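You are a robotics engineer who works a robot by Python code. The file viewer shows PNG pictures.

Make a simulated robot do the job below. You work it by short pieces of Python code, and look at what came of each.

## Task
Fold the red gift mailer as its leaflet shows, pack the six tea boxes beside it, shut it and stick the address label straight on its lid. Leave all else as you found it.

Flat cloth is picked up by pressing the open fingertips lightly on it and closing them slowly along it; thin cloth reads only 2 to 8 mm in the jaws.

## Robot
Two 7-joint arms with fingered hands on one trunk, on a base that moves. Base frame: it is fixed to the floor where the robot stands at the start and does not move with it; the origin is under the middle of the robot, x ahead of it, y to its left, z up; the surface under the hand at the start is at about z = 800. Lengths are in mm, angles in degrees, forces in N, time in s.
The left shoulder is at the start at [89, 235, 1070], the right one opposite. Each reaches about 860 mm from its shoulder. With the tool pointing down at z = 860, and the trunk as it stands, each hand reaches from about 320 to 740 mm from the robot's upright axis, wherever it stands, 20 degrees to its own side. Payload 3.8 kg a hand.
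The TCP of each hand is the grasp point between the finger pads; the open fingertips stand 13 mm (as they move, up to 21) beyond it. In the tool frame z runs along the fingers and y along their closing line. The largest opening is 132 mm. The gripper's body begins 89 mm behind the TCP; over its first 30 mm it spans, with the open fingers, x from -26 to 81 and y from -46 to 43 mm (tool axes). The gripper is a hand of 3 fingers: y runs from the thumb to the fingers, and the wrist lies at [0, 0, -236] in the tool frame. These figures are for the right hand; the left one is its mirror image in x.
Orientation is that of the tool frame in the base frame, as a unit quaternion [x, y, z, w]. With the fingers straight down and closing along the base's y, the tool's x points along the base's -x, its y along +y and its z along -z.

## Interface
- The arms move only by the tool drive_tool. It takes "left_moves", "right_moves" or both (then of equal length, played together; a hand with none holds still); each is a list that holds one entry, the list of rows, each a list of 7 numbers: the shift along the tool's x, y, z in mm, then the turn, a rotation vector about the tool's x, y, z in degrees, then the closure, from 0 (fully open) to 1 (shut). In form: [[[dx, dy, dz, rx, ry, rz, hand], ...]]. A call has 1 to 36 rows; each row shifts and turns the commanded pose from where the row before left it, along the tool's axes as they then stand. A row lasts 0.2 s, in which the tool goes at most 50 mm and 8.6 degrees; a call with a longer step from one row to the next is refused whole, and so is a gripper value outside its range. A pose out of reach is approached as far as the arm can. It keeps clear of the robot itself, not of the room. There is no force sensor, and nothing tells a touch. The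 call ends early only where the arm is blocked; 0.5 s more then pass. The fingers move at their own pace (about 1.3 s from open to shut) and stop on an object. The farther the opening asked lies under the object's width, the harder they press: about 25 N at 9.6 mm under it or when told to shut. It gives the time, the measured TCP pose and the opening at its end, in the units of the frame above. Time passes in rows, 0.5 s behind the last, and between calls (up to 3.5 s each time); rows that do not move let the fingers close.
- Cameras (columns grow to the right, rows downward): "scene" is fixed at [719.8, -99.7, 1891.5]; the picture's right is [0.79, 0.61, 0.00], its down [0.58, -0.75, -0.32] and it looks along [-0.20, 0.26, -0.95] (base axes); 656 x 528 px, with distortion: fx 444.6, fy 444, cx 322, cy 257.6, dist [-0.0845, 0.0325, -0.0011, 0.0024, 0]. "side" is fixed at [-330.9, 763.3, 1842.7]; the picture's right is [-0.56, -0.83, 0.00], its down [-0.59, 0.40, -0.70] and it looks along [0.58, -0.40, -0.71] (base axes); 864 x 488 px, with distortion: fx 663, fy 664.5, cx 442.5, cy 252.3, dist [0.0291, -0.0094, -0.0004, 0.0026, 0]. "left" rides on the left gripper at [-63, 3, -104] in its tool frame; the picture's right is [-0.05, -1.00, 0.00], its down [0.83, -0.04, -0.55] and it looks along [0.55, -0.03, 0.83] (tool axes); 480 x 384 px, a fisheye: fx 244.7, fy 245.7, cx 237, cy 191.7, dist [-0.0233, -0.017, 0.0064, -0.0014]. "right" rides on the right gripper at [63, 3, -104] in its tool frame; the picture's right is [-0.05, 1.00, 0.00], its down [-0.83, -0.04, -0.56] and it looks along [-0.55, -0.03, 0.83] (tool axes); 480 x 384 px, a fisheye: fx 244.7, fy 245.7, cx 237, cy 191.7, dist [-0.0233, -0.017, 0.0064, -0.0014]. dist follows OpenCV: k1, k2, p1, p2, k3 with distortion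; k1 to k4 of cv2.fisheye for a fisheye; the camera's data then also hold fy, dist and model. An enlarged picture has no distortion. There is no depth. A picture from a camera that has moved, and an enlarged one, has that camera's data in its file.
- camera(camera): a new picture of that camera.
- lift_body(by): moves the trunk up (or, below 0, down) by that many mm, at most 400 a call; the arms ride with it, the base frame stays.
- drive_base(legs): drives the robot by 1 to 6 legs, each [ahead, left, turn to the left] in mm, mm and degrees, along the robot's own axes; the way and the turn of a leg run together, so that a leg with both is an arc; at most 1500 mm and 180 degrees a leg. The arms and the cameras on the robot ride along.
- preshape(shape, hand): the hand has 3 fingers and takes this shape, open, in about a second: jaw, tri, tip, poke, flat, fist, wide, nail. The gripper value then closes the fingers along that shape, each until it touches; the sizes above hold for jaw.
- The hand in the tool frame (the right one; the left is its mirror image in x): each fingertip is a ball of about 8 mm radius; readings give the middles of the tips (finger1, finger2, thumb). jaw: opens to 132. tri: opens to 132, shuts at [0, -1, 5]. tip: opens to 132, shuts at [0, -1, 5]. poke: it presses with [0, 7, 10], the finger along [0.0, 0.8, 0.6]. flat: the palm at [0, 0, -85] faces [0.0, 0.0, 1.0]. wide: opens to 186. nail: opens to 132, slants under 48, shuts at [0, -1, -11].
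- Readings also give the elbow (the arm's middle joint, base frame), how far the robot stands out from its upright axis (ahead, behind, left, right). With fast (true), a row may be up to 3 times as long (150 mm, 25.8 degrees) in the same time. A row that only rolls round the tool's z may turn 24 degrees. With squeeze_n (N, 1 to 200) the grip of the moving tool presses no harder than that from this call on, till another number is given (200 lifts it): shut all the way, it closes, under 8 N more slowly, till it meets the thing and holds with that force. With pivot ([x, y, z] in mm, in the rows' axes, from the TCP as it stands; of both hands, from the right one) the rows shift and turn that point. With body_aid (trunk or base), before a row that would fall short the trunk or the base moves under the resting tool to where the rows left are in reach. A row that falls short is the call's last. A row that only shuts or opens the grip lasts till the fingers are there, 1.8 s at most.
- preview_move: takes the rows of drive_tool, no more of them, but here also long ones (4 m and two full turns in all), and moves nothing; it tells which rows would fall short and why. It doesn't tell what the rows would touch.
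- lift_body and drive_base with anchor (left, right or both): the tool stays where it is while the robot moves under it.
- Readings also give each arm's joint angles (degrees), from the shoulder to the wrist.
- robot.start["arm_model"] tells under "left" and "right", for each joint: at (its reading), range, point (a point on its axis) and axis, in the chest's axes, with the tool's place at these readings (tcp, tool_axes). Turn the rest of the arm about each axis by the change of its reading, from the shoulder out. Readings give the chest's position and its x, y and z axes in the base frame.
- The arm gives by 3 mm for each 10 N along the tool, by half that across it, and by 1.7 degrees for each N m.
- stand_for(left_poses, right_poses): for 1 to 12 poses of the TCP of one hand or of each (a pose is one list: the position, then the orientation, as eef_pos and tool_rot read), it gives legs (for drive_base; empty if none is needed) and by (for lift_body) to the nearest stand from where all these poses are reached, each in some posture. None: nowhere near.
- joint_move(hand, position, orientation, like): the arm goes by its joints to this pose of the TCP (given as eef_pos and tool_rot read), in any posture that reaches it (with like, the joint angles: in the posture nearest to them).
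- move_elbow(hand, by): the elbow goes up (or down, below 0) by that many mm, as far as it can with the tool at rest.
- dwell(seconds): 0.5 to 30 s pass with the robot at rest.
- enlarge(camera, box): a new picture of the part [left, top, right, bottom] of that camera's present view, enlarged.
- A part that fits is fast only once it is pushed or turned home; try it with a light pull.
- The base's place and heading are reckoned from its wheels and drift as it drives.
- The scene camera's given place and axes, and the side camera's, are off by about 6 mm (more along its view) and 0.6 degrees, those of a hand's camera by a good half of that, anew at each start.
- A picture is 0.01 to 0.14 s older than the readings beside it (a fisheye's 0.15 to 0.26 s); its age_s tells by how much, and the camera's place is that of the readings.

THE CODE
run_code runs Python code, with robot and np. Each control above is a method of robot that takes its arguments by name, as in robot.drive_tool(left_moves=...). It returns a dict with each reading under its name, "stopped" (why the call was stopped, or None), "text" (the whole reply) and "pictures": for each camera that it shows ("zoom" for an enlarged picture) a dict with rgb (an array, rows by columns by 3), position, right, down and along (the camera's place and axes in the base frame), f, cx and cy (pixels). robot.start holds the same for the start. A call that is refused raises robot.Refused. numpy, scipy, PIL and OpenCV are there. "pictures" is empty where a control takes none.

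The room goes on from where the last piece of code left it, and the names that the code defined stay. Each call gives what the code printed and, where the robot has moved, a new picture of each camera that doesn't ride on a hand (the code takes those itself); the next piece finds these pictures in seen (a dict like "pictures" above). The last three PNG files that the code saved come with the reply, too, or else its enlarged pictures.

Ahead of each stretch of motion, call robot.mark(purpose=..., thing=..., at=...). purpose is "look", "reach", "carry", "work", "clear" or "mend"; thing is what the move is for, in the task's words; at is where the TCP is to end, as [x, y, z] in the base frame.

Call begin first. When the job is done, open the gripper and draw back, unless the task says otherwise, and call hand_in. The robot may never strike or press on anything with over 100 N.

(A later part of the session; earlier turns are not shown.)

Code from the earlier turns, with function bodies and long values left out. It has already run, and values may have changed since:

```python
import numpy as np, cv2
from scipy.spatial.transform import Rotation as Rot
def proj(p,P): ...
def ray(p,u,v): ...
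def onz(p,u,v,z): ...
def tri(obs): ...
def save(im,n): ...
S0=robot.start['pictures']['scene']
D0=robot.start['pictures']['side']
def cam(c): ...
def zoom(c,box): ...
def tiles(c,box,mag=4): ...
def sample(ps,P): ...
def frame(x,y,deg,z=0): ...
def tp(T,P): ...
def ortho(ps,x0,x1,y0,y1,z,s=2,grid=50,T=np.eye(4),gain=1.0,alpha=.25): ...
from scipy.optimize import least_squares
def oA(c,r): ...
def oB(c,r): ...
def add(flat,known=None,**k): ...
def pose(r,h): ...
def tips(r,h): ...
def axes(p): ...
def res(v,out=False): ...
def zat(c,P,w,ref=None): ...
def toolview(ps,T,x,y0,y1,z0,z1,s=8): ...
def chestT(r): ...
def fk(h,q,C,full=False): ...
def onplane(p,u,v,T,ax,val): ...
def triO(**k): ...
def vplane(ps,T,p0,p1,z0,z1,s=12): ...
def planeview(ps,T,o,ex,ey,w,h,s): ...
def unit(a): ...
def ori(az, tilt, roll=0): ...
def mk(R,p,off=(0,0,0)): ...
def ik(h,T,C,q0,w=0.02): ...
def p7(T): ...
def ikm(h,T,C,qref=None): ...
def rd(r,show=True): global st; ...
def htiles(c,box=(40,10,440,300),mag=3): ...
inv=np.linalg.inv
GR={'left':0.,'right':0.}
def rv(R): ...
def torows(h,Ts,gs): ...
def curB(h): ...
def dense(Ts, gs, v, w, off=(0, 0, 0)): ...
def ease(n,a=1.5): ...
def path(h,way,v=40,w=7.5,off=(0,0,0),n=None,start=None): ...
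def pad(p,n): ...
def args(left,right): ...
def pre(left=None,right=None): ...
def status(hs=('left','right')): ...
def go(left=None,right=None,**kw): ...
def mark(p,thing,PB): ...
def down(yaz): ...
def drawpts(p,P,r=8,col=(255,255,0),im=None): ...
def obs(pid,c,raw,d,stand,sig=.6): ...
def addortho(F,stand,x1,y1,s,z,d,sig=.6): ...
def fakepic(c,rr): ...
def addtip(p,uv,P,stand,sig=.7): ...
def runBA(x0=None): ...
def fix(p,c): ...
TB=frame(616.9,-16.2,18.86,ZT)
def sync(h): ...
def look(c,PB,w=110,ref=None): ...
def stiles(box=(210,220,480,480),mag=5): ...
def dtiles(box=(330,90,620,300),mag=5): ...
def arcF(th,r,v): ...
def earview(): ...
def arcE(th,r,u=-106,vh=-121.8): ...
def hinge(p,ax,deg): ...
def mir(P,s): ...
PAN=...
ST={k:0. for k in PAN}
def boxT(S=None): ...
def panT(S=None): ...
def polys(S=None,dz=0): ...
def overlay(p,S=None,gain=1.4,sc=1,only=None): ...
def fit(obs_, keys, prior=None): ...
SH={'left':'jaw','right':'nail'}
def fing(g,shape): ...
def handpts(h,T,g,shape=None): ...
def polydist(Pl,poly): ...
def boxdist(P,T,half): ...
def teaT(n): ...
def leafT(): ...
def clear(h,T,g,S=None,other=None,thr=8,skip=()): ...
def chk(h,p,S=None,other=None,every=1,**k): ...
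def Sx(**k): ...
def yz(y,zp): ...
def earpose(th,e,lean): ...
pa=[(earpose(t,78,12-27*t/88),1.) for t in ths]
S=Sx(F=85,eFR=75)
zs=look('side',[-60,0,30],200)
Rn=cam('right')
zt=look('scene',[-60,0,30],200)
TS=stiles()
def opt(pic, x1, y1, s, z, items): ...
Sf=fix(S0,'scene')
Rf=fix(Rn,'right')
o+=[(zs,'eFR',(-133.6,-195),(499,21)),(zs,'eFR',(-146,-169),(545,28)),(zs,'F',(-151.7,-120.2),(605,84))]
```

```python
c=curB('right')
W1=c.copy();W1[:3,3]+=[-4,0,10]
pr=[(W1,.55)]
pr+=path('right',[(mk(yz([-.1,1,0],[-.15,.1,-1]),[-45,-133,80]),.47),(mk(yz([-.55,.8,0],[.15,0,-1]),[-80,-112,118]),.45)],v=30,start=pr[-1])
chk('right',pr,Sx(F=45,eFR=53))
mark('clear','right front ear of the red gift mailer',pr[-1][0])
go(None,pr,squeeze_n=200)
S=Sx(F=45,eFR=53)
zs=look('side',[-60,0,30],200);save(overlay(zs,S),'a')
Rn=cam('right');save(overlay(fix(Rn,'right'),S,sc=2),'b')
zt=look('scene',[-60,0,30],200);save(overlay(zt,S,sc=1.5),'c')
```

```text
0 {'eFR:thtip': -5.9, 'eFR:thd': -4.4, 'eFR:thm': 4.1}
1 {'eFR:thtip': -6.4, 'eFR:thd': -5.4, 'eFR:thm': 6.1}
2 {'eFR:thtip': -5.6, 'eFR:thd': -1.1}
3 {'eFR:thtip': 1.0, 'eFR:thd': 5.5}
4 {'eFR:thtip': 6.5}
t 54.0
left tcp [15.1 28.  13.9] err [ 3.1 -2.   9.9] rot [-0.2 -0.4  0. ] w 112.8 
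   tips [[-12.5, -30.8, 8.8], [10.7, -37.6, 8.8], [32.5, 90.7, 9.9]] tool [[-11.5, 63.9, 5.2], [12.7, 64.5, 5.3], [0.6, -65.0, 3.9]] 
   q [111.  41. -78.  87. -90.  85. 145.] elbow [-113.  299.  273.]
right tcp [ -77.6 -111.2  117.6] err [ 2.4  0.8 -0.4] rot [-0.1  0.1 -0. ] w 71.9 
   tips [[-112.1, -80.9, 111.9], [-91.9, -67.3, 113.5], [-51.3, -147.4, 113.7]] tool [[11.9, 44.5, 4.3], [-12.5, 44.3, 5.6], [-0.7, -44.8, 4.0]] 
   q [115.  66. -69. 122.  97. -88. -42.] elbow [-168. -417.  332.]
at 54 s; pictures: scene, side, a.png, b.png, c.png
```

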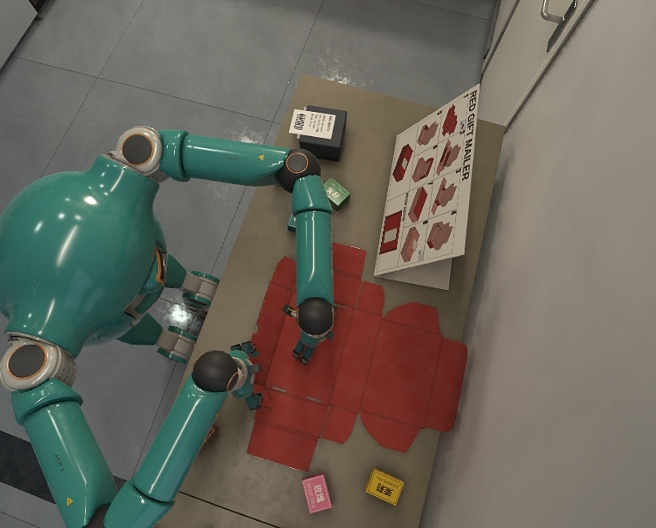

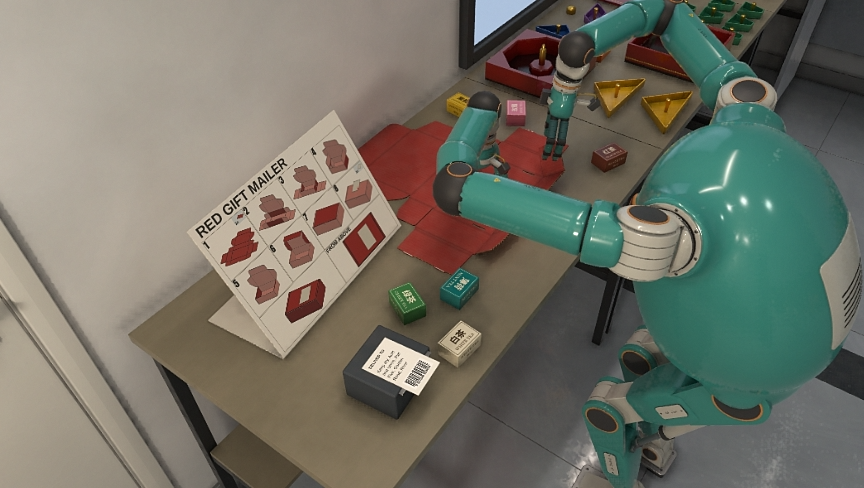

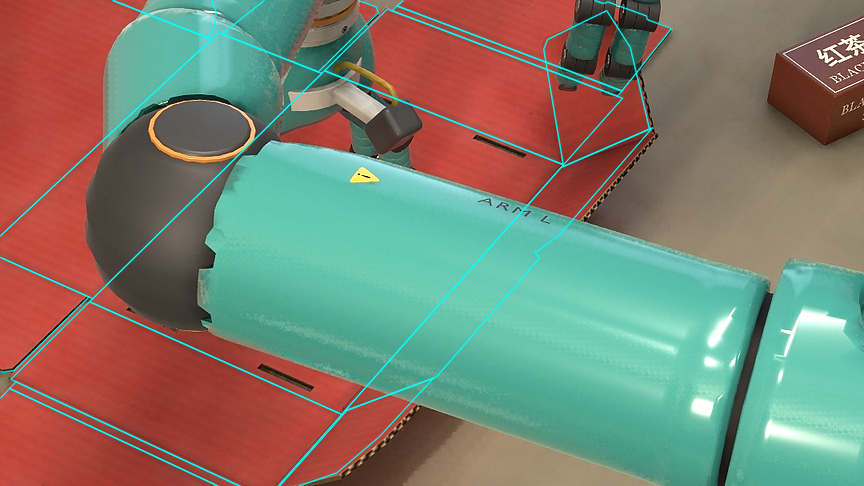

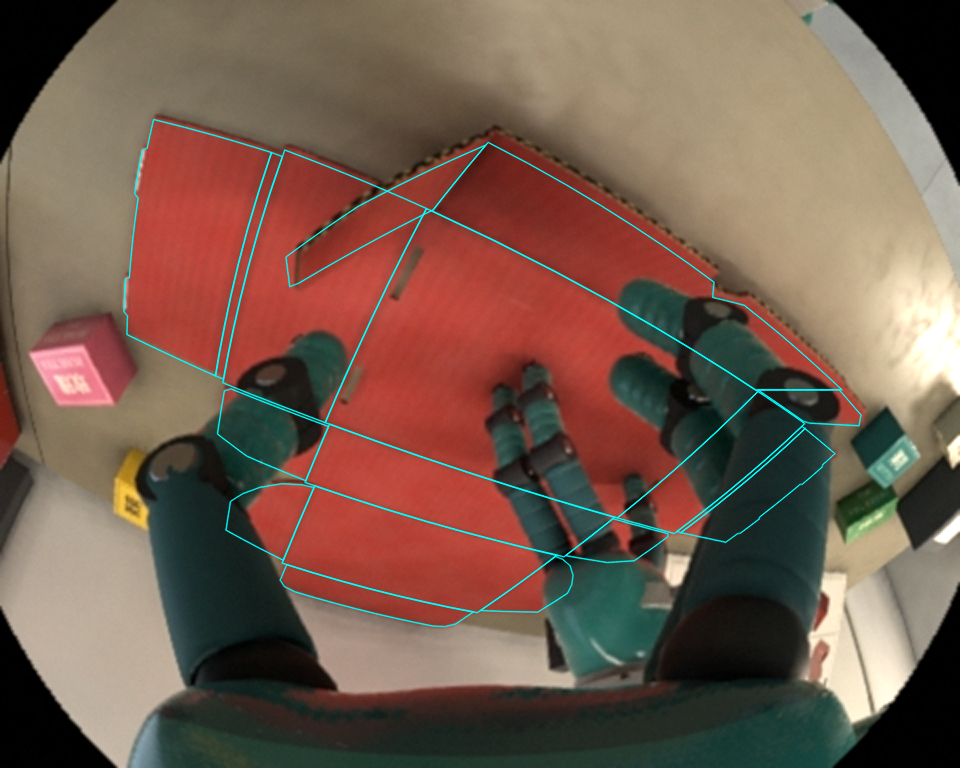

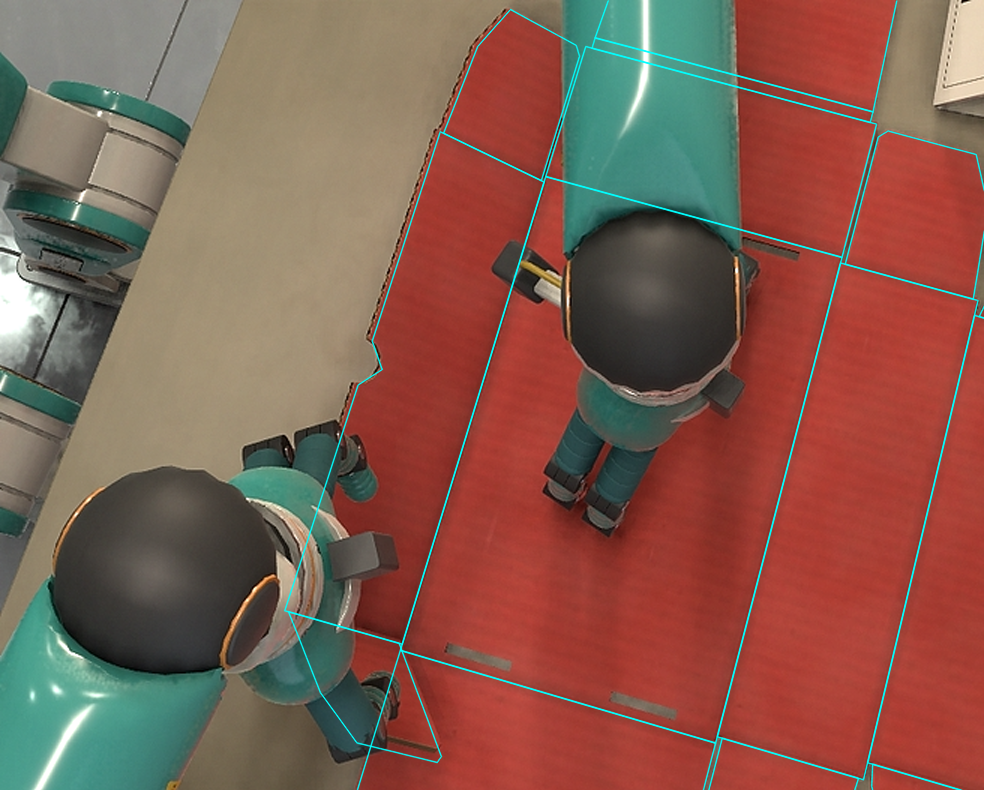

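```python
ST.update(F=44,eFR=52)
def polydist(Pl,poly):
    A_=np.array(poly,float);B_=np.roll(A_,-1,0);E=B_-A_;D=Pl[:,None,:2]-A_[None]
    t=np.clip((D*E).sum(-1)/(E*E).sum(-1),0,1);d=np.linalg.norm(D-t[...,None]*E,axis=-1).min(1)
    y=Pl[:,None,1];c=((A_[:,1]>y)!=(B_[:,1]>y))&(Pl[:,None,0]<A_[:,0]+(y-A_[:,1])*E[:,0]/np.where(E[:,1]==0,1e-9,E[:,1]))
    d=np.where(c.sum(1)%2==1,0,d)
    return np.hypot(d,np.maximum(np.abs(Pl[:,2]+1.1)-1.1,0))
def tipsT(h,g,shape=None):
    J=fing(g,shape or SH[h])[0];m=1 if h=='right' else -1
    return {'f1':np.array([12*m,J[0],J[1]]),'f2':np.array([-12*m,J[0],J[1]]),'th':np.array([0,-J[0],J[1]]),'f':np.array([0,J[0],J[1]])}
def on(S,k,u,v,n): return tp(panT(S)[k],[u,v,n])
def solve(h,g,S,targets,Rpref,wR=(.3,.3,.3),T0=None,margin=0,other=None,panels=None,wc=2.):
    tt=tipsT(h,g);Ts=panT(S);Tis={k:inv(T) for k,T in Ts.items() if panels is None or k in panels}
    P0,R_,N=handpts(h,np.eye(4),g)
    mg=np.array([0 if n.endswith('tip') and n[:2] in [t[0][:2] for t in targets] else margin for n in N])
    if other is not None: P2,R2,_=handpts('left' if h=='right' else 'right',*other)
    if T0 is None: T0=mk(Rpref,targets[0][1],tt[targets[0][0]])
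    def TT(x): T=T0.copy();T[:3,3]+=x[:3];T[:3,:3]=Rot.from_rotvec(x[3:],degrees=True).as_matrix()@T0[:3,:3];return T
    def f(x):
        T=TT(x);r=[]
        for t in targets:
            d=tp(T,tt[t[0]])-t[1];r.append(d*1. if len(t)<3 else np.atleast_2d(t[2])@d)
        r.append(rv(Rpref.T@T[:3,:3])*wR);P=tp(T,P0)
        for k,Ti in Tis.items(): r.append(wc*np.minimum(0,polydist(tp(Ti,P),PAN[k][3])-R_-mg))
        r.append(wc*np.minimum(0,P[:,2]+1.2-R_-mg))
        if other is not None: r.append(wc*np.minimum(0,(np.linalg.norm(P[:,None]-P2[None],axis=2)-R2[None]).min(1)-R_-10))
        return np.concatenate(r)
    s=least_squares(f,np.zeros(6),max_nfev=40);return TT(s.x)
def W(S,k,wu,wv,wn): return np.diag([wu,wv,wn])@panT(S)[k][:3,:3].T
def desc(T): z=T[:3,2];y=T[:3,1];return 'tcp %s tilt %.0f toward %.0f yaz %.0f'%(T[:3,3].round(),np.degrees(np.arccos(-z[2])),np.degrees(np.arctan2(z[1],z[0])),np.degrees(np.arctan2(y[1],y[0])))
sync('right')
plan=[(44,52,62),(52,50,58),(62,42,50),(72,30,40),(81,16,30),(88,4,21),(97,-2,16),(107,-3,15),(116,-3,15),(123,-3,15)]
K=[];SS=[];T0=None
for th,e,yw in plan:
    S=Sx(F=th,eFR=e);Fr=panT(S)['F'][:3,:3]
    y=Fr@np.array([0,np.cos(np.radians(yw)),-np.sin(np.radians(yw))]);tl_=np.interp(th,[44,90,123],[22,0,-16])
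    Rp=yz(y,[np.tan(np.radians(tl_)),0,-1])
    tg=[('f2',on(S,'F',-141,-75,-10.2),W(S,'F',.5,.15,2)),('th',on(S,'eFR',-134,-165,8),W(S,'eFR',.3,.15,2 if th>70 else .3))]
    T0=solve('right',.45,S,tg,Rp,T0=None,margin=1,other=(curB('left'),GR['left']));K.append((T0,.45));SS.append(S)
    tt=tipsT('right',.45)
    print(th,e,desc(T0),'f2',tp(inv(panT(S)['F'])@T0,tt['f2']).round(),'th',tp(inv(panT(S)['eFR'])@T0,tt['th']).round())
chk('right',K,SS,thr=4)
```

```text
44 52 tcp [ -98. -128.   59.] tilt 37 toward -9 yaz 139 f2 [-140.  -83.  -11.] th [-137. -179.   13.]
52 50 tcp [ -91. -127.   61.] tilt 29 toward -9 yaz 139 f2 [-140.  -81.  -11.] th [-137. -177.   13.]
62 42 tcp [ -84. -127.   63.] tilt 20 toward -8 yaz 135 f2 [-140.  -79.  -11.] th [-137. -173.   12.]
72 30 tcp [ -79. -130.   62.] tilt 11 toward -3 yaz 128 f2 [-140.  -79.  -11.] th [-137. -169.    8.]
81 16 tcp [ -76. -130.   62.] tilt 5 toward 16 yaz 121 f2 [-140.  -77.  -11.] th [-136. -166.    8.]
88 4 tcp [ -73. -129.   63.] tilt 3 toward 75 yaz 115 f2 [-140.  -76.  -11.] th [-136. -164.    8.]
97 -2 tcp [ -66. -129.   63.] tilt 6 toward 149 yaz 111 f2 [-140.  -76.  -10.] th [-136. -164.    8.]
107 -3 tcp [ -56. -129.   62.] tilt 13 toward 164 yaz 110 f2 [-141.  -76.  -10.] th [-135. -164.    9.]
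116 -3 tcp [ -46. -132.   60.] tilt 18 toward 171 yaz 109 f2 [-141.  -80.  -10.] th [-138. -168.    9.]
123 -3 tcp [ -39. -133.   58.] tilt 22 toward 172 yaz 108 f2 [-141.  -81.  -10.] th [-138. -169.    9.]
0 {'F:f2tip': 0.4, 'F:f2d': 0.7}
1 {'F:f2tip': 0.4, 'F:f2d': 0.7}
2 {'F:f2tip': 0.4, 'F:f2d': 0.7, 'eFR:thtip': 3.7}
3 {'F:f2tip': 0.5, 'F:f2d': 0.7, 'eFR:thtip': 0.3, 'eFR:thd': 0.8}
4 {'F:f2tip': 0.5, 'F:f2d': 0.7, 'eFR:thtip': 0.3, 'eFR:thd': 0.7}
5 {'F:f2tip': 0.4, 'F:f2d': 0.7, 'eFR:thtip': 0.3, 'eFR:thd': 0.7}
6 {'F:f2tip': 0.3, 'F:f2d': 0.7, 'eFR:thtip': 0.4, 'eFR:thd': 0.7}
7 {'F:f2tip': 0.1, 'F:f2d': 0.8, 'eFR:thtip': 0.7, 'eFR:thd': 0.7}
8 {'F:f2tip': -0.0, 'F:f2d': 1.0, 'eFR:thtip': 0.8, 'eFR:thd': 0.4}
9 {'F:f2tip': -0.0, 'F:f2d': 1.3, 'eFR:thtip': 0.9, 'eFR:thd': 0.3}
at 54 s; pictures: none, as the robot has not moved
```

```python
def sh(T,x=0,y=0,z=0): E=np.eye(4);E[:3,3]=[x,y,z];return T@E
def mv(T,u=0,v=0,z=0): E=T.copy();E[:3,3]+=[u,v,z];return E
print(clear('left',curB('left'),GR['left'],SS[-1],thr=14))
pin=path('right',[sh(K[0][0],2,0,-32),sh(K[0][0],2,0,0)],v=25,w=7)
chk('right',pin,thr=6)
parc=K[:7]
r=robot.preview_move(**args(None,pin+K));print(r['text'][:200])
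```

```text
{'table:f1tip': -7.8, 'table:f1d': -2.4, 'table:f1m': 13.4, 'table:f2tip': -7.8, 'table:f2d': -2.4, 'table:f2m': 13.4, 'table:thtip': -7.8, 'table:thd': -2.4, 'table:thm': 13.4, 'floor:f1tip': -8.0, 'floor:f1d': -4.6, 'floor:f1m': 11.2, 'floor:f2tip': -8.0, 'floor:f2d': -4.6, 'floor:f2m': 11.2, 'floor:thtip': -8.0, 'floor:thd': -4.6, 'floor:thm': 11.2, 'F:f1m': 11.0, 'F:f1p': 7.7}
7 {'F:f2tip': 0.8, 'F:f2d': 1.3, 'eFR:thtip': 5.0}
8 {'F:f2tip': 1.5, 'F:f2d': 1.9, 'eFR:thtip': 3.3, 'eFR:thd': 4.3}
right hand would fall short: row 6, 7, 8, 9, 10 (row 6: joint 4, 6 at its end (1 is at the shoulder); short by 10.0 mm and 6.0 degrees; another posture of the arm reaches the last pose; with body_aid
at 54 s; pictures: scene, side
```

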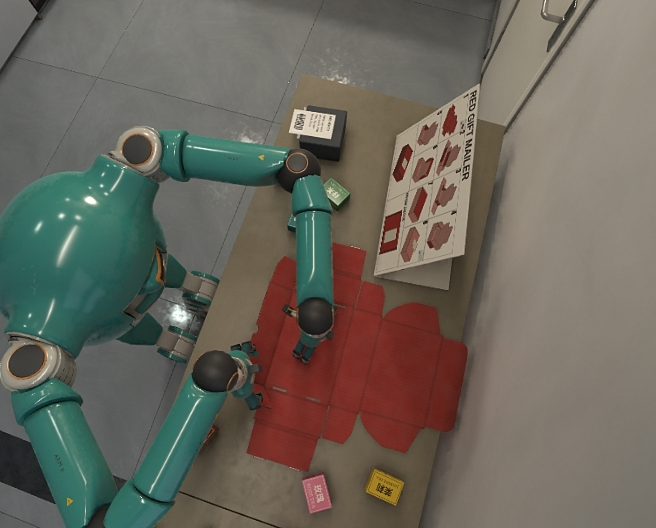

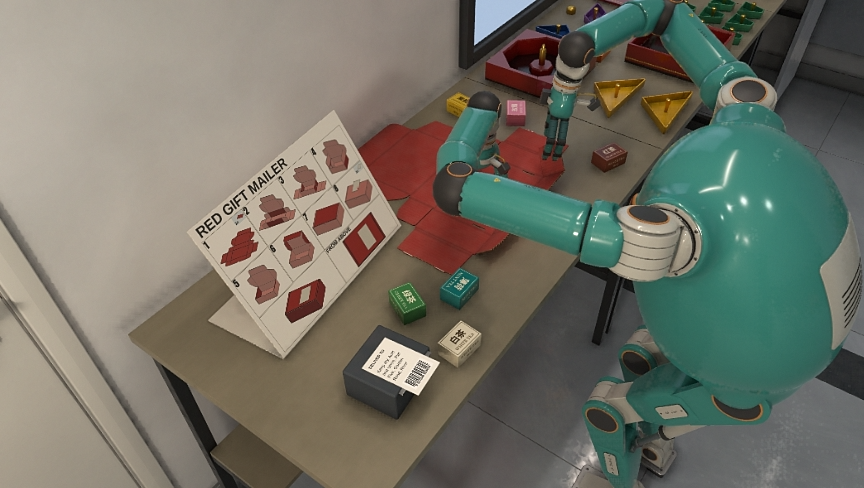

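```python
plan=[(44,52,135,20),(52,50,134,17),(62,42,131,13),(72,30,127,8),(81,16,121,3),(88,4,115,-1),(97,-2,111,-6),(107,-3,110,-12),(116,-3,109,-17),(123,-3,108,-21)]
K=[];SS=[]
for th,e,ya,tl_ in plan:
    S=Sx(F=th,eFR=e);z=np.array([np.sin(np.radians(tl_)),.04,-np.cos(np.radians(tl_))]);y=np.array([np.cos(np.radians(ya)),np.sin(np.radians(ya)),0]);y=y-z*(y@z)/(z@z)
    Rp=yz(y,z)
    tg=[('f2',on(S,'F',-141,-77,-10.2),W(S,'F',.6,.2,.3)),('th',on(S,'eFR',-134,-165,8),W(S,'eFR',.05,.05,2 if th>70 else .1))]
    T0=solve('right',.45,S,tg,Rp,wR=(1.5,1.5,.5),margin=.3,other=(curB('left'),GR['left']));K.append((T0,.45));SS.append(S)
    tt=tipsT('right',.45)
    print(th,e,desc(T0),'f2',tp(inv(panT(S)['F'])@T0,tt['f2']).round(),'th',tp(inv(panT(S)['eFR'])@T0,tt['th']).round())
chk('right',K,SS,thr=3)
pin=path('right',[mv(sh(K[0][0],0,0,-32),-6),mv(K[0][0],-3)],v=25,w=7)
print('in');chk('right',pin,thr=6)
r=robot.preview_move(**args(None,pin+K));print(r['text'][:200])
```

```text
44 52 tcp [-103. -135.   43.] tilt 20 toward 7 yaz 130 f2 [-142.  -83.  -14.] th [-120. -167.  -16.]
52 50 tcp [ -97. -136.   49.] tilt 17 toward 8 yaz 129 f2 [-141.  -84.  -13.] th [-124. -169.  -14.]
62 42 tcp [ -87. -120.   57.] tilt 13 toward 10 yaz 132 f2 [-141.  -70.  -11.] th [-127. -163.    8.]
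72 30 tcp [ -80. -126.   60.] tilt 8 toward 16 yaz 128 f2 [-141.  -75.  -11.] th [-131. -165.    8.]
81 16 tcp [ -75. -130.   62.] tilt 4 toward 37 yaz 121 f2 [-141.  -77.  -10.] th [-135. -166.    8.]
88 4 tcp [ -73. -131.   63.] tilt 3 toward 114 yaz 115 f2 [-141.  -77.  -11.] th [-136. -165.    8.]
97 -2 tcp [ -66. -130.   64.] tilt 6 toward 159 yaz 111 f2 [-141.  -77.  -10.] th [-137. -166.    8.]
107 -3 tcp [ -55. -130.   63.] tilt 12 toward 169 yaz 110 f2 [-141.  -77.  -10.] th [-138. -166.    8.]
116 -3 tcp [ -46. -130.   61.] tilt 17 toward 172 yaz 109 f2 [-141.  -78.  -10.] th [-139. -167.    8.]
123 -3 tcp [ -39. -131.   58.] tilt 21 toward 174 yaz 108 f2 [-141.  -79.  -10.] th [-139. -167.    8.]
0 {'F:f2d': 0.2, 'eFR:thd': 2.2, 'eFR:thm': 0.2}
1 {'F:f2tip': 2.5, 'F:f2d': 0.3, 'eFR:thd': 1.1, 'eFR:thm': 0.2}
2 {'F:f2tip': 1.2, 'F:f2d': 0.2, 'eFR:thtip': -0.1, 'eFR:thd': 0.4, 'eFR:thm': 1.9}
3 {'F:f2tip': 0.6, 'F:f2d': 0.2, 'eFR:thtip': -0.0, 'eFR:thd': 0.5}
4 {'F:f2tip': 0.3, 'F:f2d': 0.3, 'eFR:thtip': 0.0, 'eFR:thd': 0.5}
5 {'F:f2tip': 0.4, 'F:f2d': 0.6, 'eFR:thtip': 0.0, 'eFR:thd': 0.5}
6 {'F:f2tip': -0.0, 'F:f2d': 0.4, 'eFR:thtip': 0.0, 'eFR:thd': 0.3}
7 {'F:f2tip': -0.0, 'F:f2d': 0.7, 'eFR:thtip': 0.2, 'eFR:thd': 0.1}
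8 {'F:f2tip': -0.1, 'F:f2d': 1.0, 'eFR:thtip': 0.4, 'eFR:thd': -0.1}
9 {'F:f2tip': -0.1, 'F:f2d': 1.3, 'eFR:thtip': 0.5, 'eFR:thd': -0.3}
in
3 {'eFR:thtip': 2.8, 'eFR:thd': 4.3}
4 {'F:f2tip': 4.2, 'F:f2d': 3.8, 'eFR:thd': 2.9, 'eFR:thm': 3.2}
5 {'F:f2tip': 5.5, 'F:f2d': 2.7, 'eFR:thd': 3.3, 'eFR:thm': 1.7}
every row is in reach
right fingertips at the last pose, as now bent (base frame): [[585.0, -126.0, 868.0], [603.0, -112.0, 861.0], [648.0, -189.0, 851.0]]
at 54 s; pictures: scene, side
```

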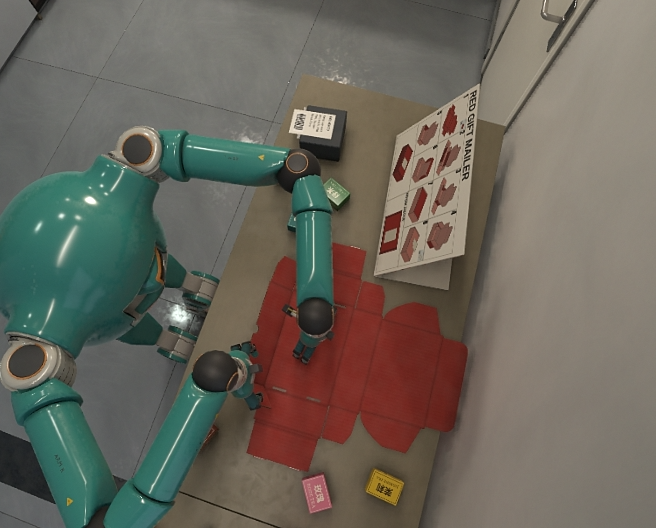

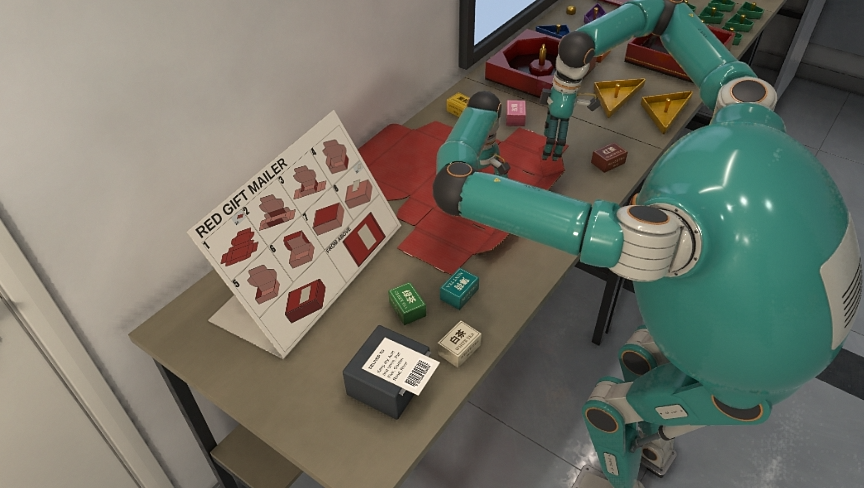

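```python
plan=[(44,52,152,20),(52,50,146,17),(62,42,138,13),(72,30,130,8),(81,16,122,3),(88,4,115,-1),(97,-2,111,-6),(107,-3,110,-12),(116,-3,109,-17),(123,-3,108,-21)]
K=[];SS=[]
for th,e,ya,tl_ in plan:
    S=Sx(F=th,eFR=e);z=np.array([np.sin(np.radians(tl_)),.04,-np.cos(np.radians(tl_))]);y=np.array([np.cos(np.radians(ya)),np.sin(np.radians(ya)),0]);y=y-z*(y@z)/(z@z)
    Rp=yz(y,z)
    tg=[('f2',on(S,'F',-141,-74,-11),W(S,'F',.6,1,.3)),('th',on(S,'eFR',-134,-165,8 if th>70 else 14),W(S,'eFR',.02,.02,2 if th>70 else .5))]
    T0=solve('right',.45,S,tg,Rp,wR=(1.5,1.5,.4),margin=.3,other=(curB('left'),GR['left']));K.append((T0,.45));SS.append(S)
    tt=tipsT('right',.45)
    print(th,e,desc(T0),'f2',tp(inv(panT(S)['F'])@T0,tt['f2']).round(),'th',tp(inv(panT(S)['eFR'])@T0,tt['th']).round())
chk('right',K,SS,thr=3)
pin=path('right',[mv(sh(K[0][0],0,0,-32),-5),mv(K[0][0],-3)],v=25,w=7)
print('in');chk('right',pin,thr=6)
r=robot.preview_move(**args(None,pin+K));print(r['text'][:200])
```

```text
44 52 tcp [ -93. -119.   47.] tilt 20 toward 7 yaz 146 f2 [-141.  -74.  -13.] th [-111. -166.   15.]
52 50 tcp [ -88. -120.   52.] tilt 17 toward 8 yaz 143 f2 [-141.  -74.  -12.] th [-117. -167.   14.]
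62 42 tcp [ -83. -122.   57.] tilt 13 toward 10 yaz 138 f2 [-141.  -74.  -11.] th [-125. -167.   14.]
72 30 tcp [ -81. -125.   60.] tilt 8 toward 16 yaz 128 f2 [-141.  -74.  -12.] th [-131. -164.    8.]
81 16 tcp [ -77. -127.   62.] tilt 4 toward 37 yaz 121 f2 [-141.  -74.  -12.] th [-135. -162.    8.]
88 4 tcp [ -74. -128.   63.] tilt 3 toward 114 yaz 115 f2 [-141.  -74.  -11.] th [-136. -162.    8.]
97 -2 tcp [ -66. -127.   64.] tilt 6 toward 159 yaz 111 f2 [-141.  -74.  -10.] th [-137. -162.    8.]
107 -3 tcp [ -55. -127.   63.] tilt 12 toward 169 yaz 110 f2 [-141.  -74.  -10.] th [-138. -163.    8.]
116 -3 tcp [ -46. -126.   61.] tilt 17 toward 172 yaz 109 f2 [-141.  -74.  -10.] th [-139. -163.    8.]
123 -3 tcp [ -38. -126.   58.] tilt 21 toward 174 yaz 109 f2 [-142.  -74.  -10.] th [-140. -163.    9.]
0 {'F:f2tip': 2.8, 'F:f2d': 0.3}
1 {'F:f2tip': 1.9, 'F:f2d': 0.3}
2 {'F:f2tip': 1.0, 'F:f2d': 0.3}
3 {'F:f2tip': 2.0, 'F:f2d': 1.7, 'eFR:thtip': 0.0, 'eFR:thd': 0.6}
4 {'F:f2tip': 1.6, 'F:f2d': 1.6, 'eFR:thtip': 0.0, 'eFR:thd': 0.6}
5 {'F:f2tip': 0.9, 'F:f2d': 1.0, 'eFR:thtip': 0.0, 'eFR:thd': 0.5}
6 {'F:f2tip': 0.2, 'F:f2d': 0.6, 'eFR:thtip': 0.0, 'eFR:thd': 0.3}
7 {'F:f2tip': -0.0, 'F:f2d': 0.7, 'eFR:thtip': 0.2, 'eFR:thd': 0.1}
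8 {'F:f2tip': -0.0, 'F:f2d': 1.1, 'eFR:thtip': 0.4, 'eFR:thd': -0.1}
9 {'F:f2tip': -0.0, 'F:f2d': 1.3, 'eFR:thtip': 0.5, 'eFR:thd': -0.2}
in
5 {'F:f2tip': 2.4, 'F:f2d': 2.4}
6 {'F:f2tip': 4.9, 'F:f2d': 2.7}
every row is in reach
right fingertips at the last pose, as now bent (base frame): [[584.0, -122.0, 869.0], [601.0, -107.0, 861.0], [646.0, -184.0, 851.0]]
at 54 s; pictures: scene, side
```

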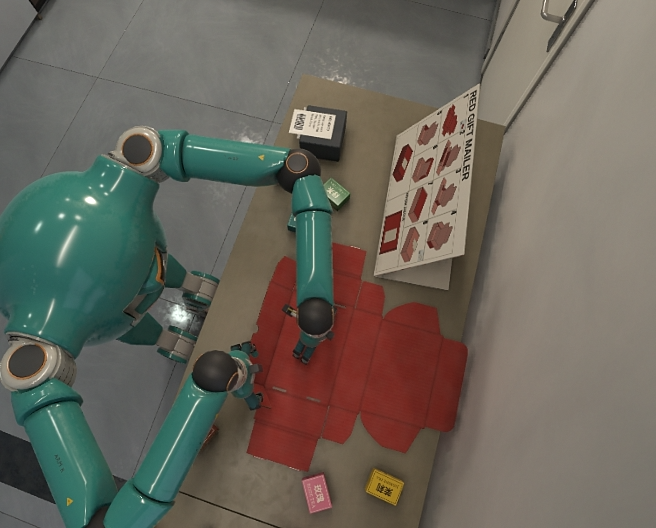

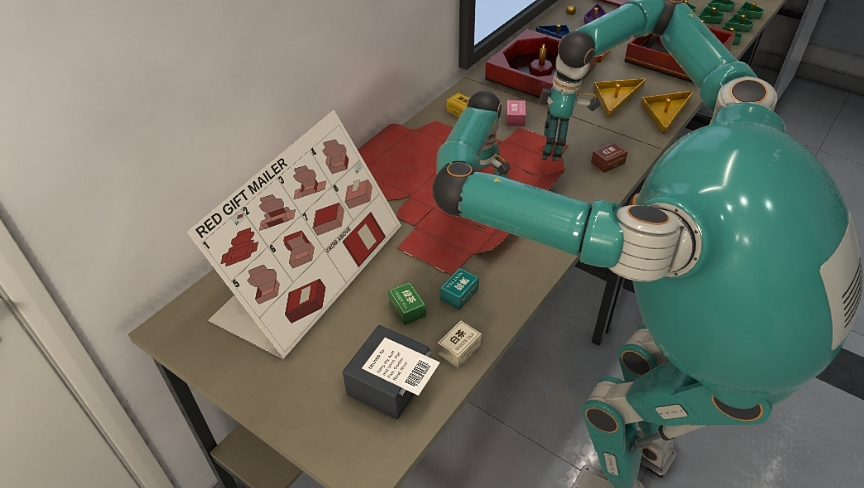

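```python
p2=path('right',K[:7],v=11,w=6.5,start=pin[-1])
mark('work','front wall of the red gift mailer',K[-1][0])
go(None,pin+p2)
def views(S=None,PB=(-40,0,30),ws=200,wd=200,hand='right'):
    global zs,zt,Hf
    zs=look('side',PB,wd);save(overlay(zs,S),'a')
    Hf=fix(cam(hand),hand);save(overlay(Hf,S,sc=2),'b')
    zt=look('scene',PB,ws);save(overlay(zt,S,sc=1.5),'c')
views(SS[6])
```

```text
t 57.7
left tcp [14.8 27.7 14.1] err [ 2.8 -2.3 10.1] rot [-0.2 -0.4 -0.1] w 111.8 
   tips [[-12.8, -31.0, 9.0], [10.4, -37.9, 9.0], [32.4, 90.3, 10.1]] tool [[-11.5, 63.9, 5.2], [12.7, 64.5, 5.3], [0.6, -65.0, 3.9]] 
   q [111.  41. -78.  87. -90.  85. 145.] elbow [-113.  295.  269.]
right tcp [ -68.7 -128.    65.8] err [-2.8 -0.6  1.7] rot [0.1 0.  0.3] w 71.6 
   tips [[-94.7, -97.7, 64.6], [-75.0, -81.6, 62.8], [-55.2, -163.9, 59.5]] tool [[12.8, 37.5, 5.2], [-11.6, 45.1, 5.6], [0.4, -38.7, 3.4]] 
   q [109.  63. -72. 111. 101. -88. -39.] elbow [-161. -413.  306.]
at 58 s; pictures: scene, side, a.png, b.png, c.png
```

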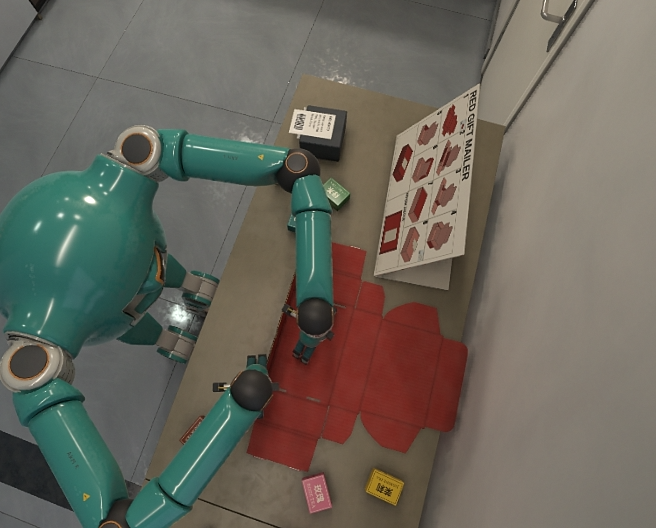

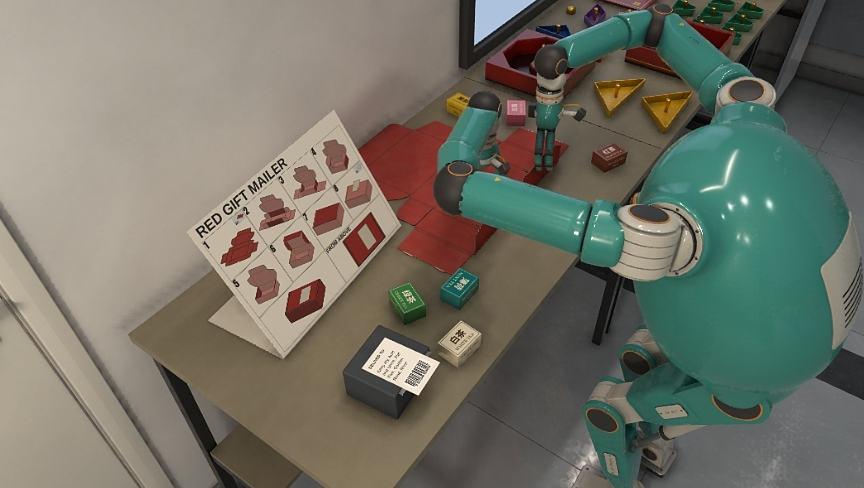

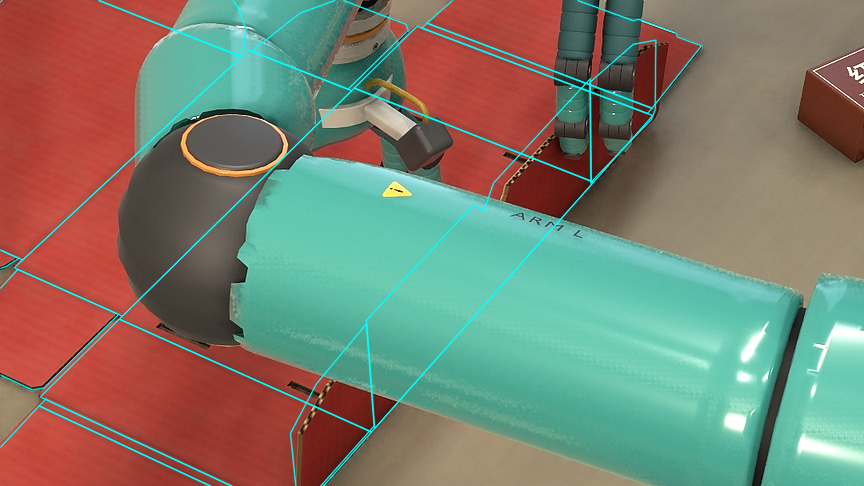

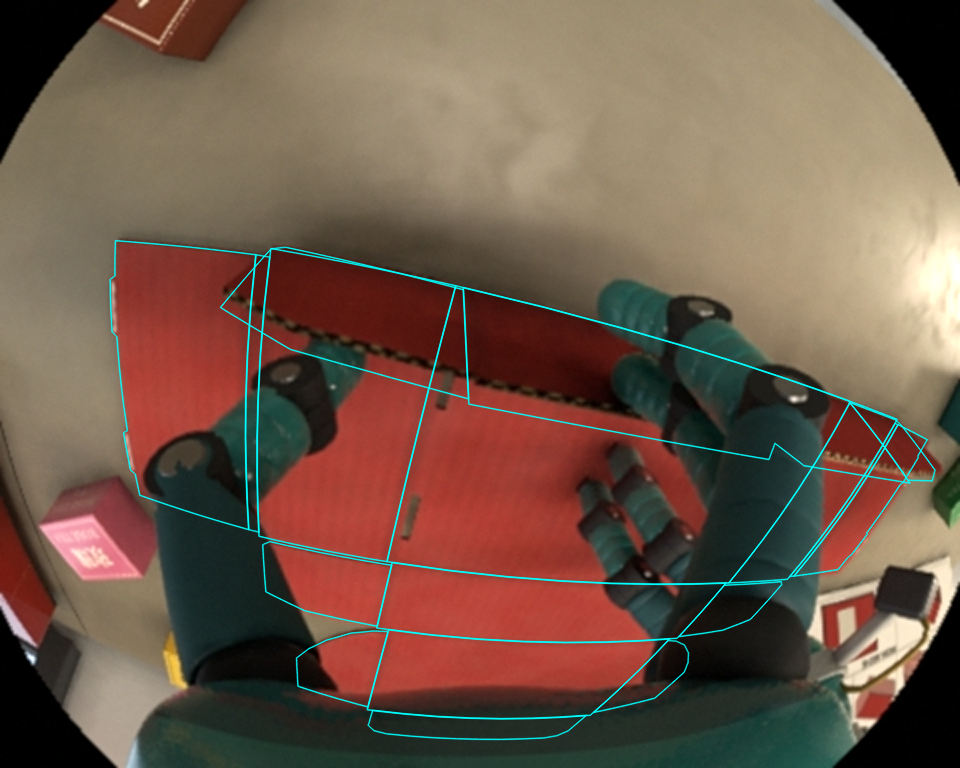

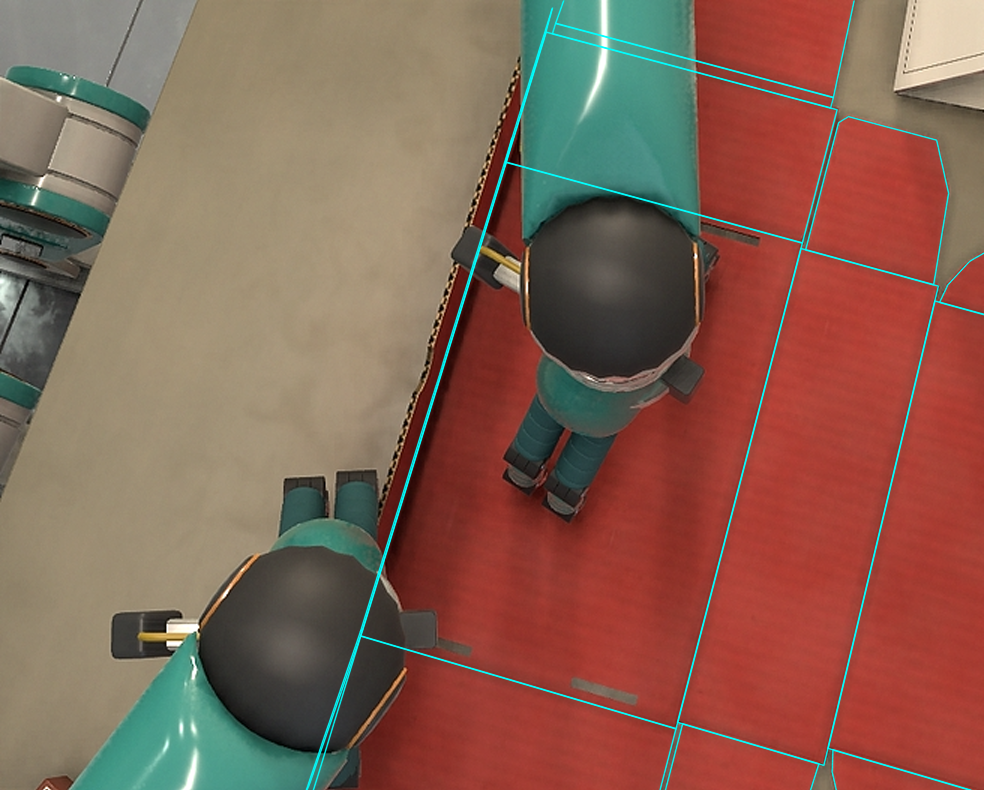

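```python
Hg=panT(SS[-1])['F']@inv(panT(Sx(F=123))['F'])
Kx=(panT(Sx(F=127))['F']@inv(panT(Sx(F=123))['F'])@K[-1][0],.45)
p3=path('right',K[7:]+[Kx],v=10,w=6.5)
go(None,p3)
views(Sx(F=122,eFR=0))
```

```text
t 59.2
left tcp [14.8 27.7 13.8] err [ 2.8 -2.3  9.8] rot [-0.2 -0.4 -0.1] w 111.4 
   tips [[-12.8, -31.0, 8.7], [10.1, -37.9, 9.0], [32.2, 91.3, 9.8]] tool [[-11.5, 63.9, 5.2], [12.4, 64.6, 5.0], [0.2, -66.0, 3.9]] 
   q [111.  41. -78.  87. -90.  85. 145.] elbow [-113.  295.  269.]
right tcp [ -36.1 -126.2   58.9] err [-1.6 -0.4  2.6] rot [0.6 0.4 0.3] w 72.5 
   tips [[-62.0, -91.3, 66.9], [-42.1, -78.8, 58.1], [-24.4, -166.4, 47.0]] tool [[12.6, 42.0, 5.3], [-12.2, 45.9, 5.2], [-0.2, -43.4, 4.0]] 
   q [ 108.   52.  -73.   82.  113. -101.  -54.] elbow [-129. -359.  278.]
at 59 s; pictures: scene, side, a.png, b.png, c.png
```

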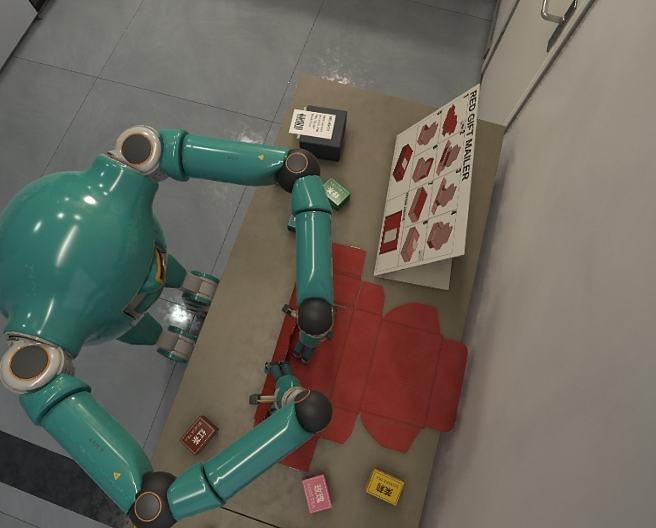

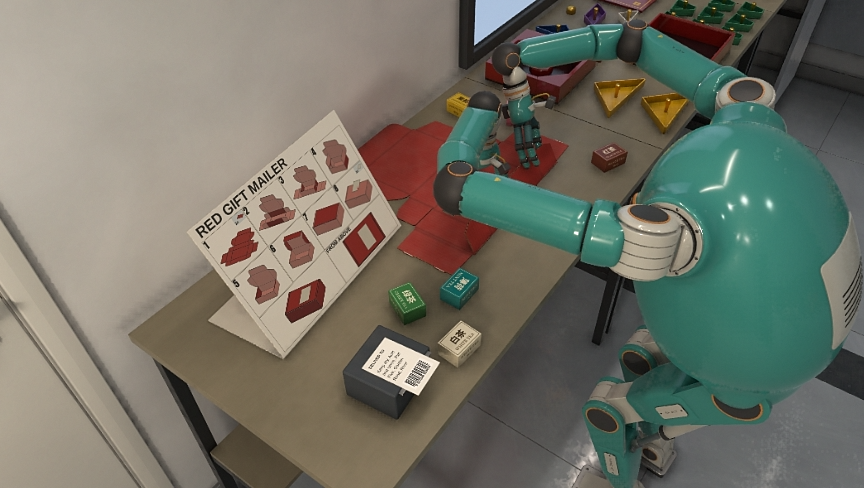

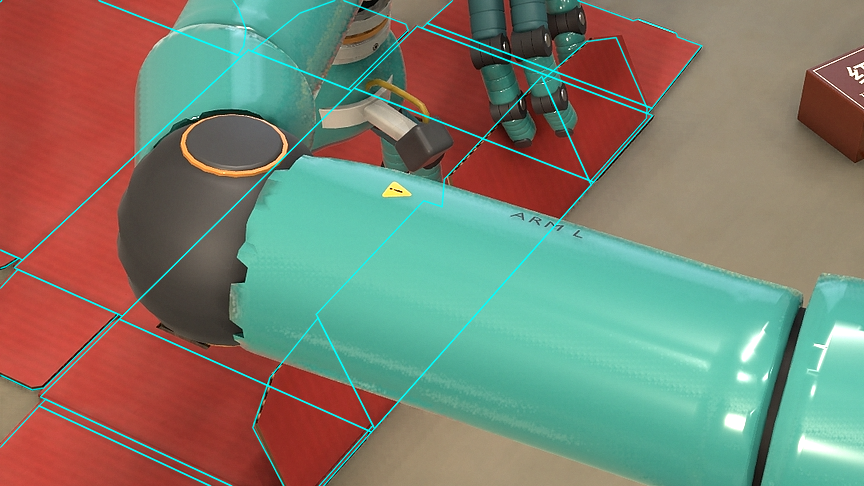

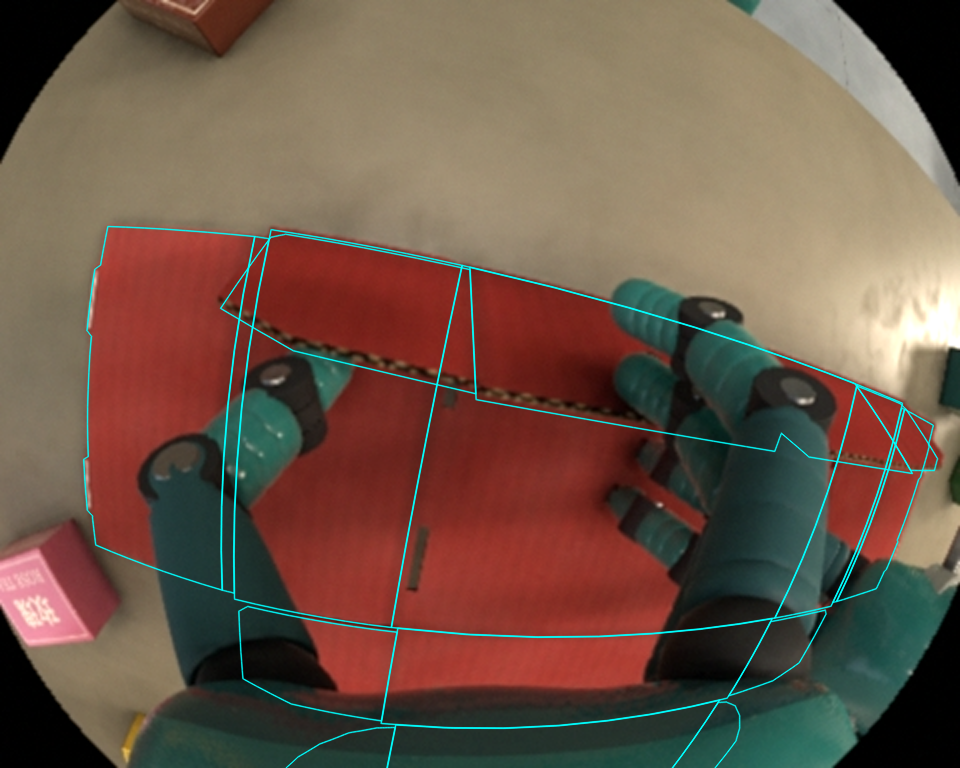

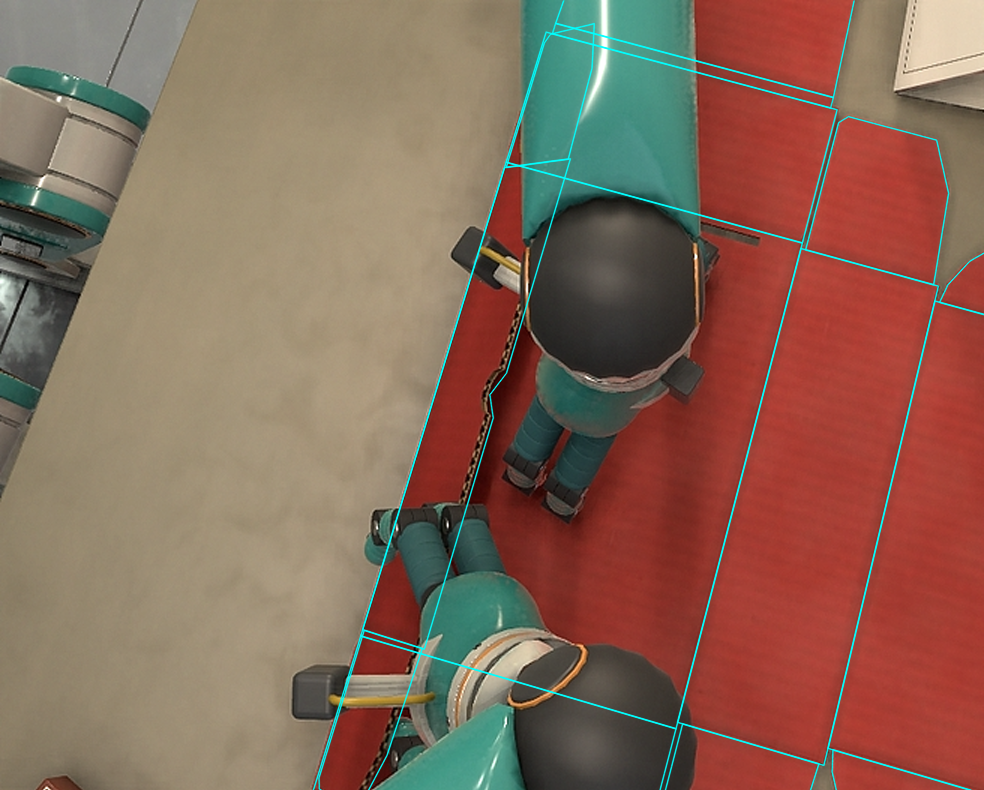

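```python
ST.update(F=91,eFR=28)
prel=path('right',[K[8],K[7],(mv(K[6][0],-4,0,6),.45),(mv(K[6][0],-12,-4,45),.42)],v=16,w=7)
THo=tipsT('right',.2)['th'];print(THo)
Rp=ori(62,68)
P1=mk(Rp,[180,-205,14],THo)
pr=prel+path('right',[(mk(ori(85,30),[20,-190,150]),.3),(mv(P1,-25,-15,45),.2),(P1,.2)],v=38,w=7.5,start=prel[-1])
chk('right',pr[len(prel):],thr=8)
def bx(R,p,S=None): return boxT(S)@mk(R,p)
GL=bx(down(180),[-80.9,0,37])
pl=[(curB('left'),GR['left'])]*(len(prel)-1)
pl+=path('left',[(mk(down(250),[12,30,60]),.2),(mk(down(215),[-25,20,112]),.45),(mv(GL,0,0,62),.62),(GL,.68)],v=30,w=7.5)
print(len(pl),len(pr));chk('left',pl[len(prel):],other=pr[len(prel):],thr=6)
r=robot.preview_move(**args(pl,pr));print(r['text'][:400])
```

```text
[  0.  -61.3   4.8]
14 {'table:thtip': 7.2}
21 22
every row is in reach
left fingertips at the last pose, as now bent (base frame): [[487.0, -59.0, 835.0], [495.0, -81.0, 835.0], [612.0, -21.0, 836.0]]
right fingertips at the last pose, as now bent (base frame): [[848.0, -112.0, 913.0], [872.0, -114.0, 917.0], [854.0, -146.0, 835.0]]
at 59 s; pictures: scene, side
```

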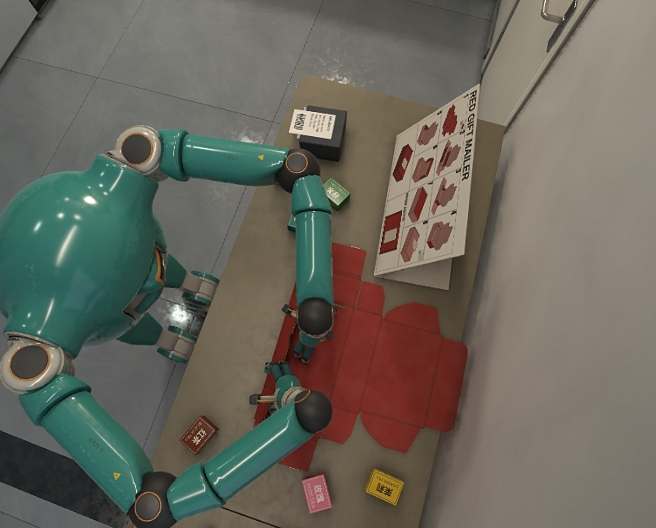

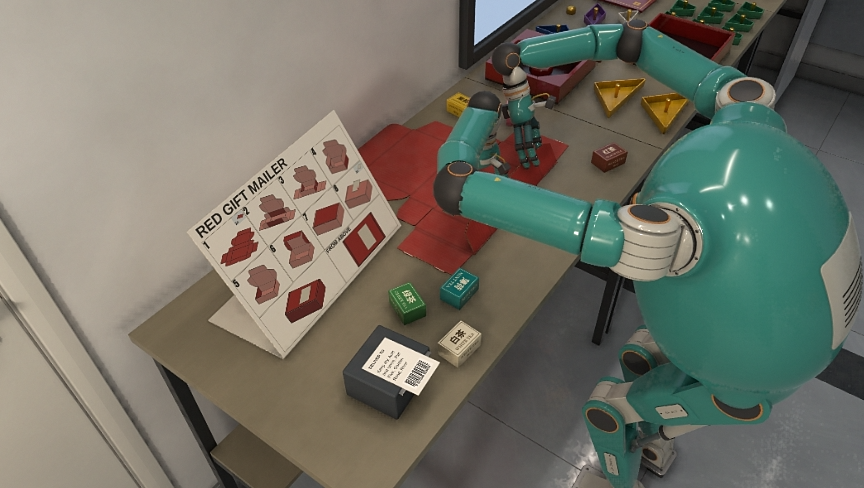

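```python
mark('reach','back wall and lid of the red gift mailer',P1)
go(pl,pr)
views(None,(20,0,30),260,260,'left')
```

```text
t 64.7
left tcp [-71.3  -8.2  38.7] err [ 2.2 -1.   0.7] rot [-0.1 -0.4 -0.1] w 42.7 
   tips [[-101.3, 2.5, 33.1], [-99.6, -22.3, 32.7], [-41.1, -7.1, 34.5]] tool [[-12.3, 29.5, 5.4], [12.6, 29.1, 5.8], [0.5, -30.2, 4.4]] 
   q [112.  40. -74. 103. -90.  90.  91.] elbow [-110.  289.  280.]
right tcp [ 190.6 -189.2   75. ] err [ 1.9 -0.5  2.4] rot [0.1 0.1 0.1] w 105.4 
   tips [[192.7, -159.8, 129.7], [214.9, -170.4, 129.2], [180.6, -207.1, 16.9]] tool [[12.0, 60.8, 4.6], [-12.6, 60.8, 5.7], [0.3, -61.6, 2.7]] 
   q [ 79.  63. -48.  67. 139. -45. -73.] elbow [-203. -456.  188.]
at 65 s; pictures: scene, side, a.png, b.png, c.png
```

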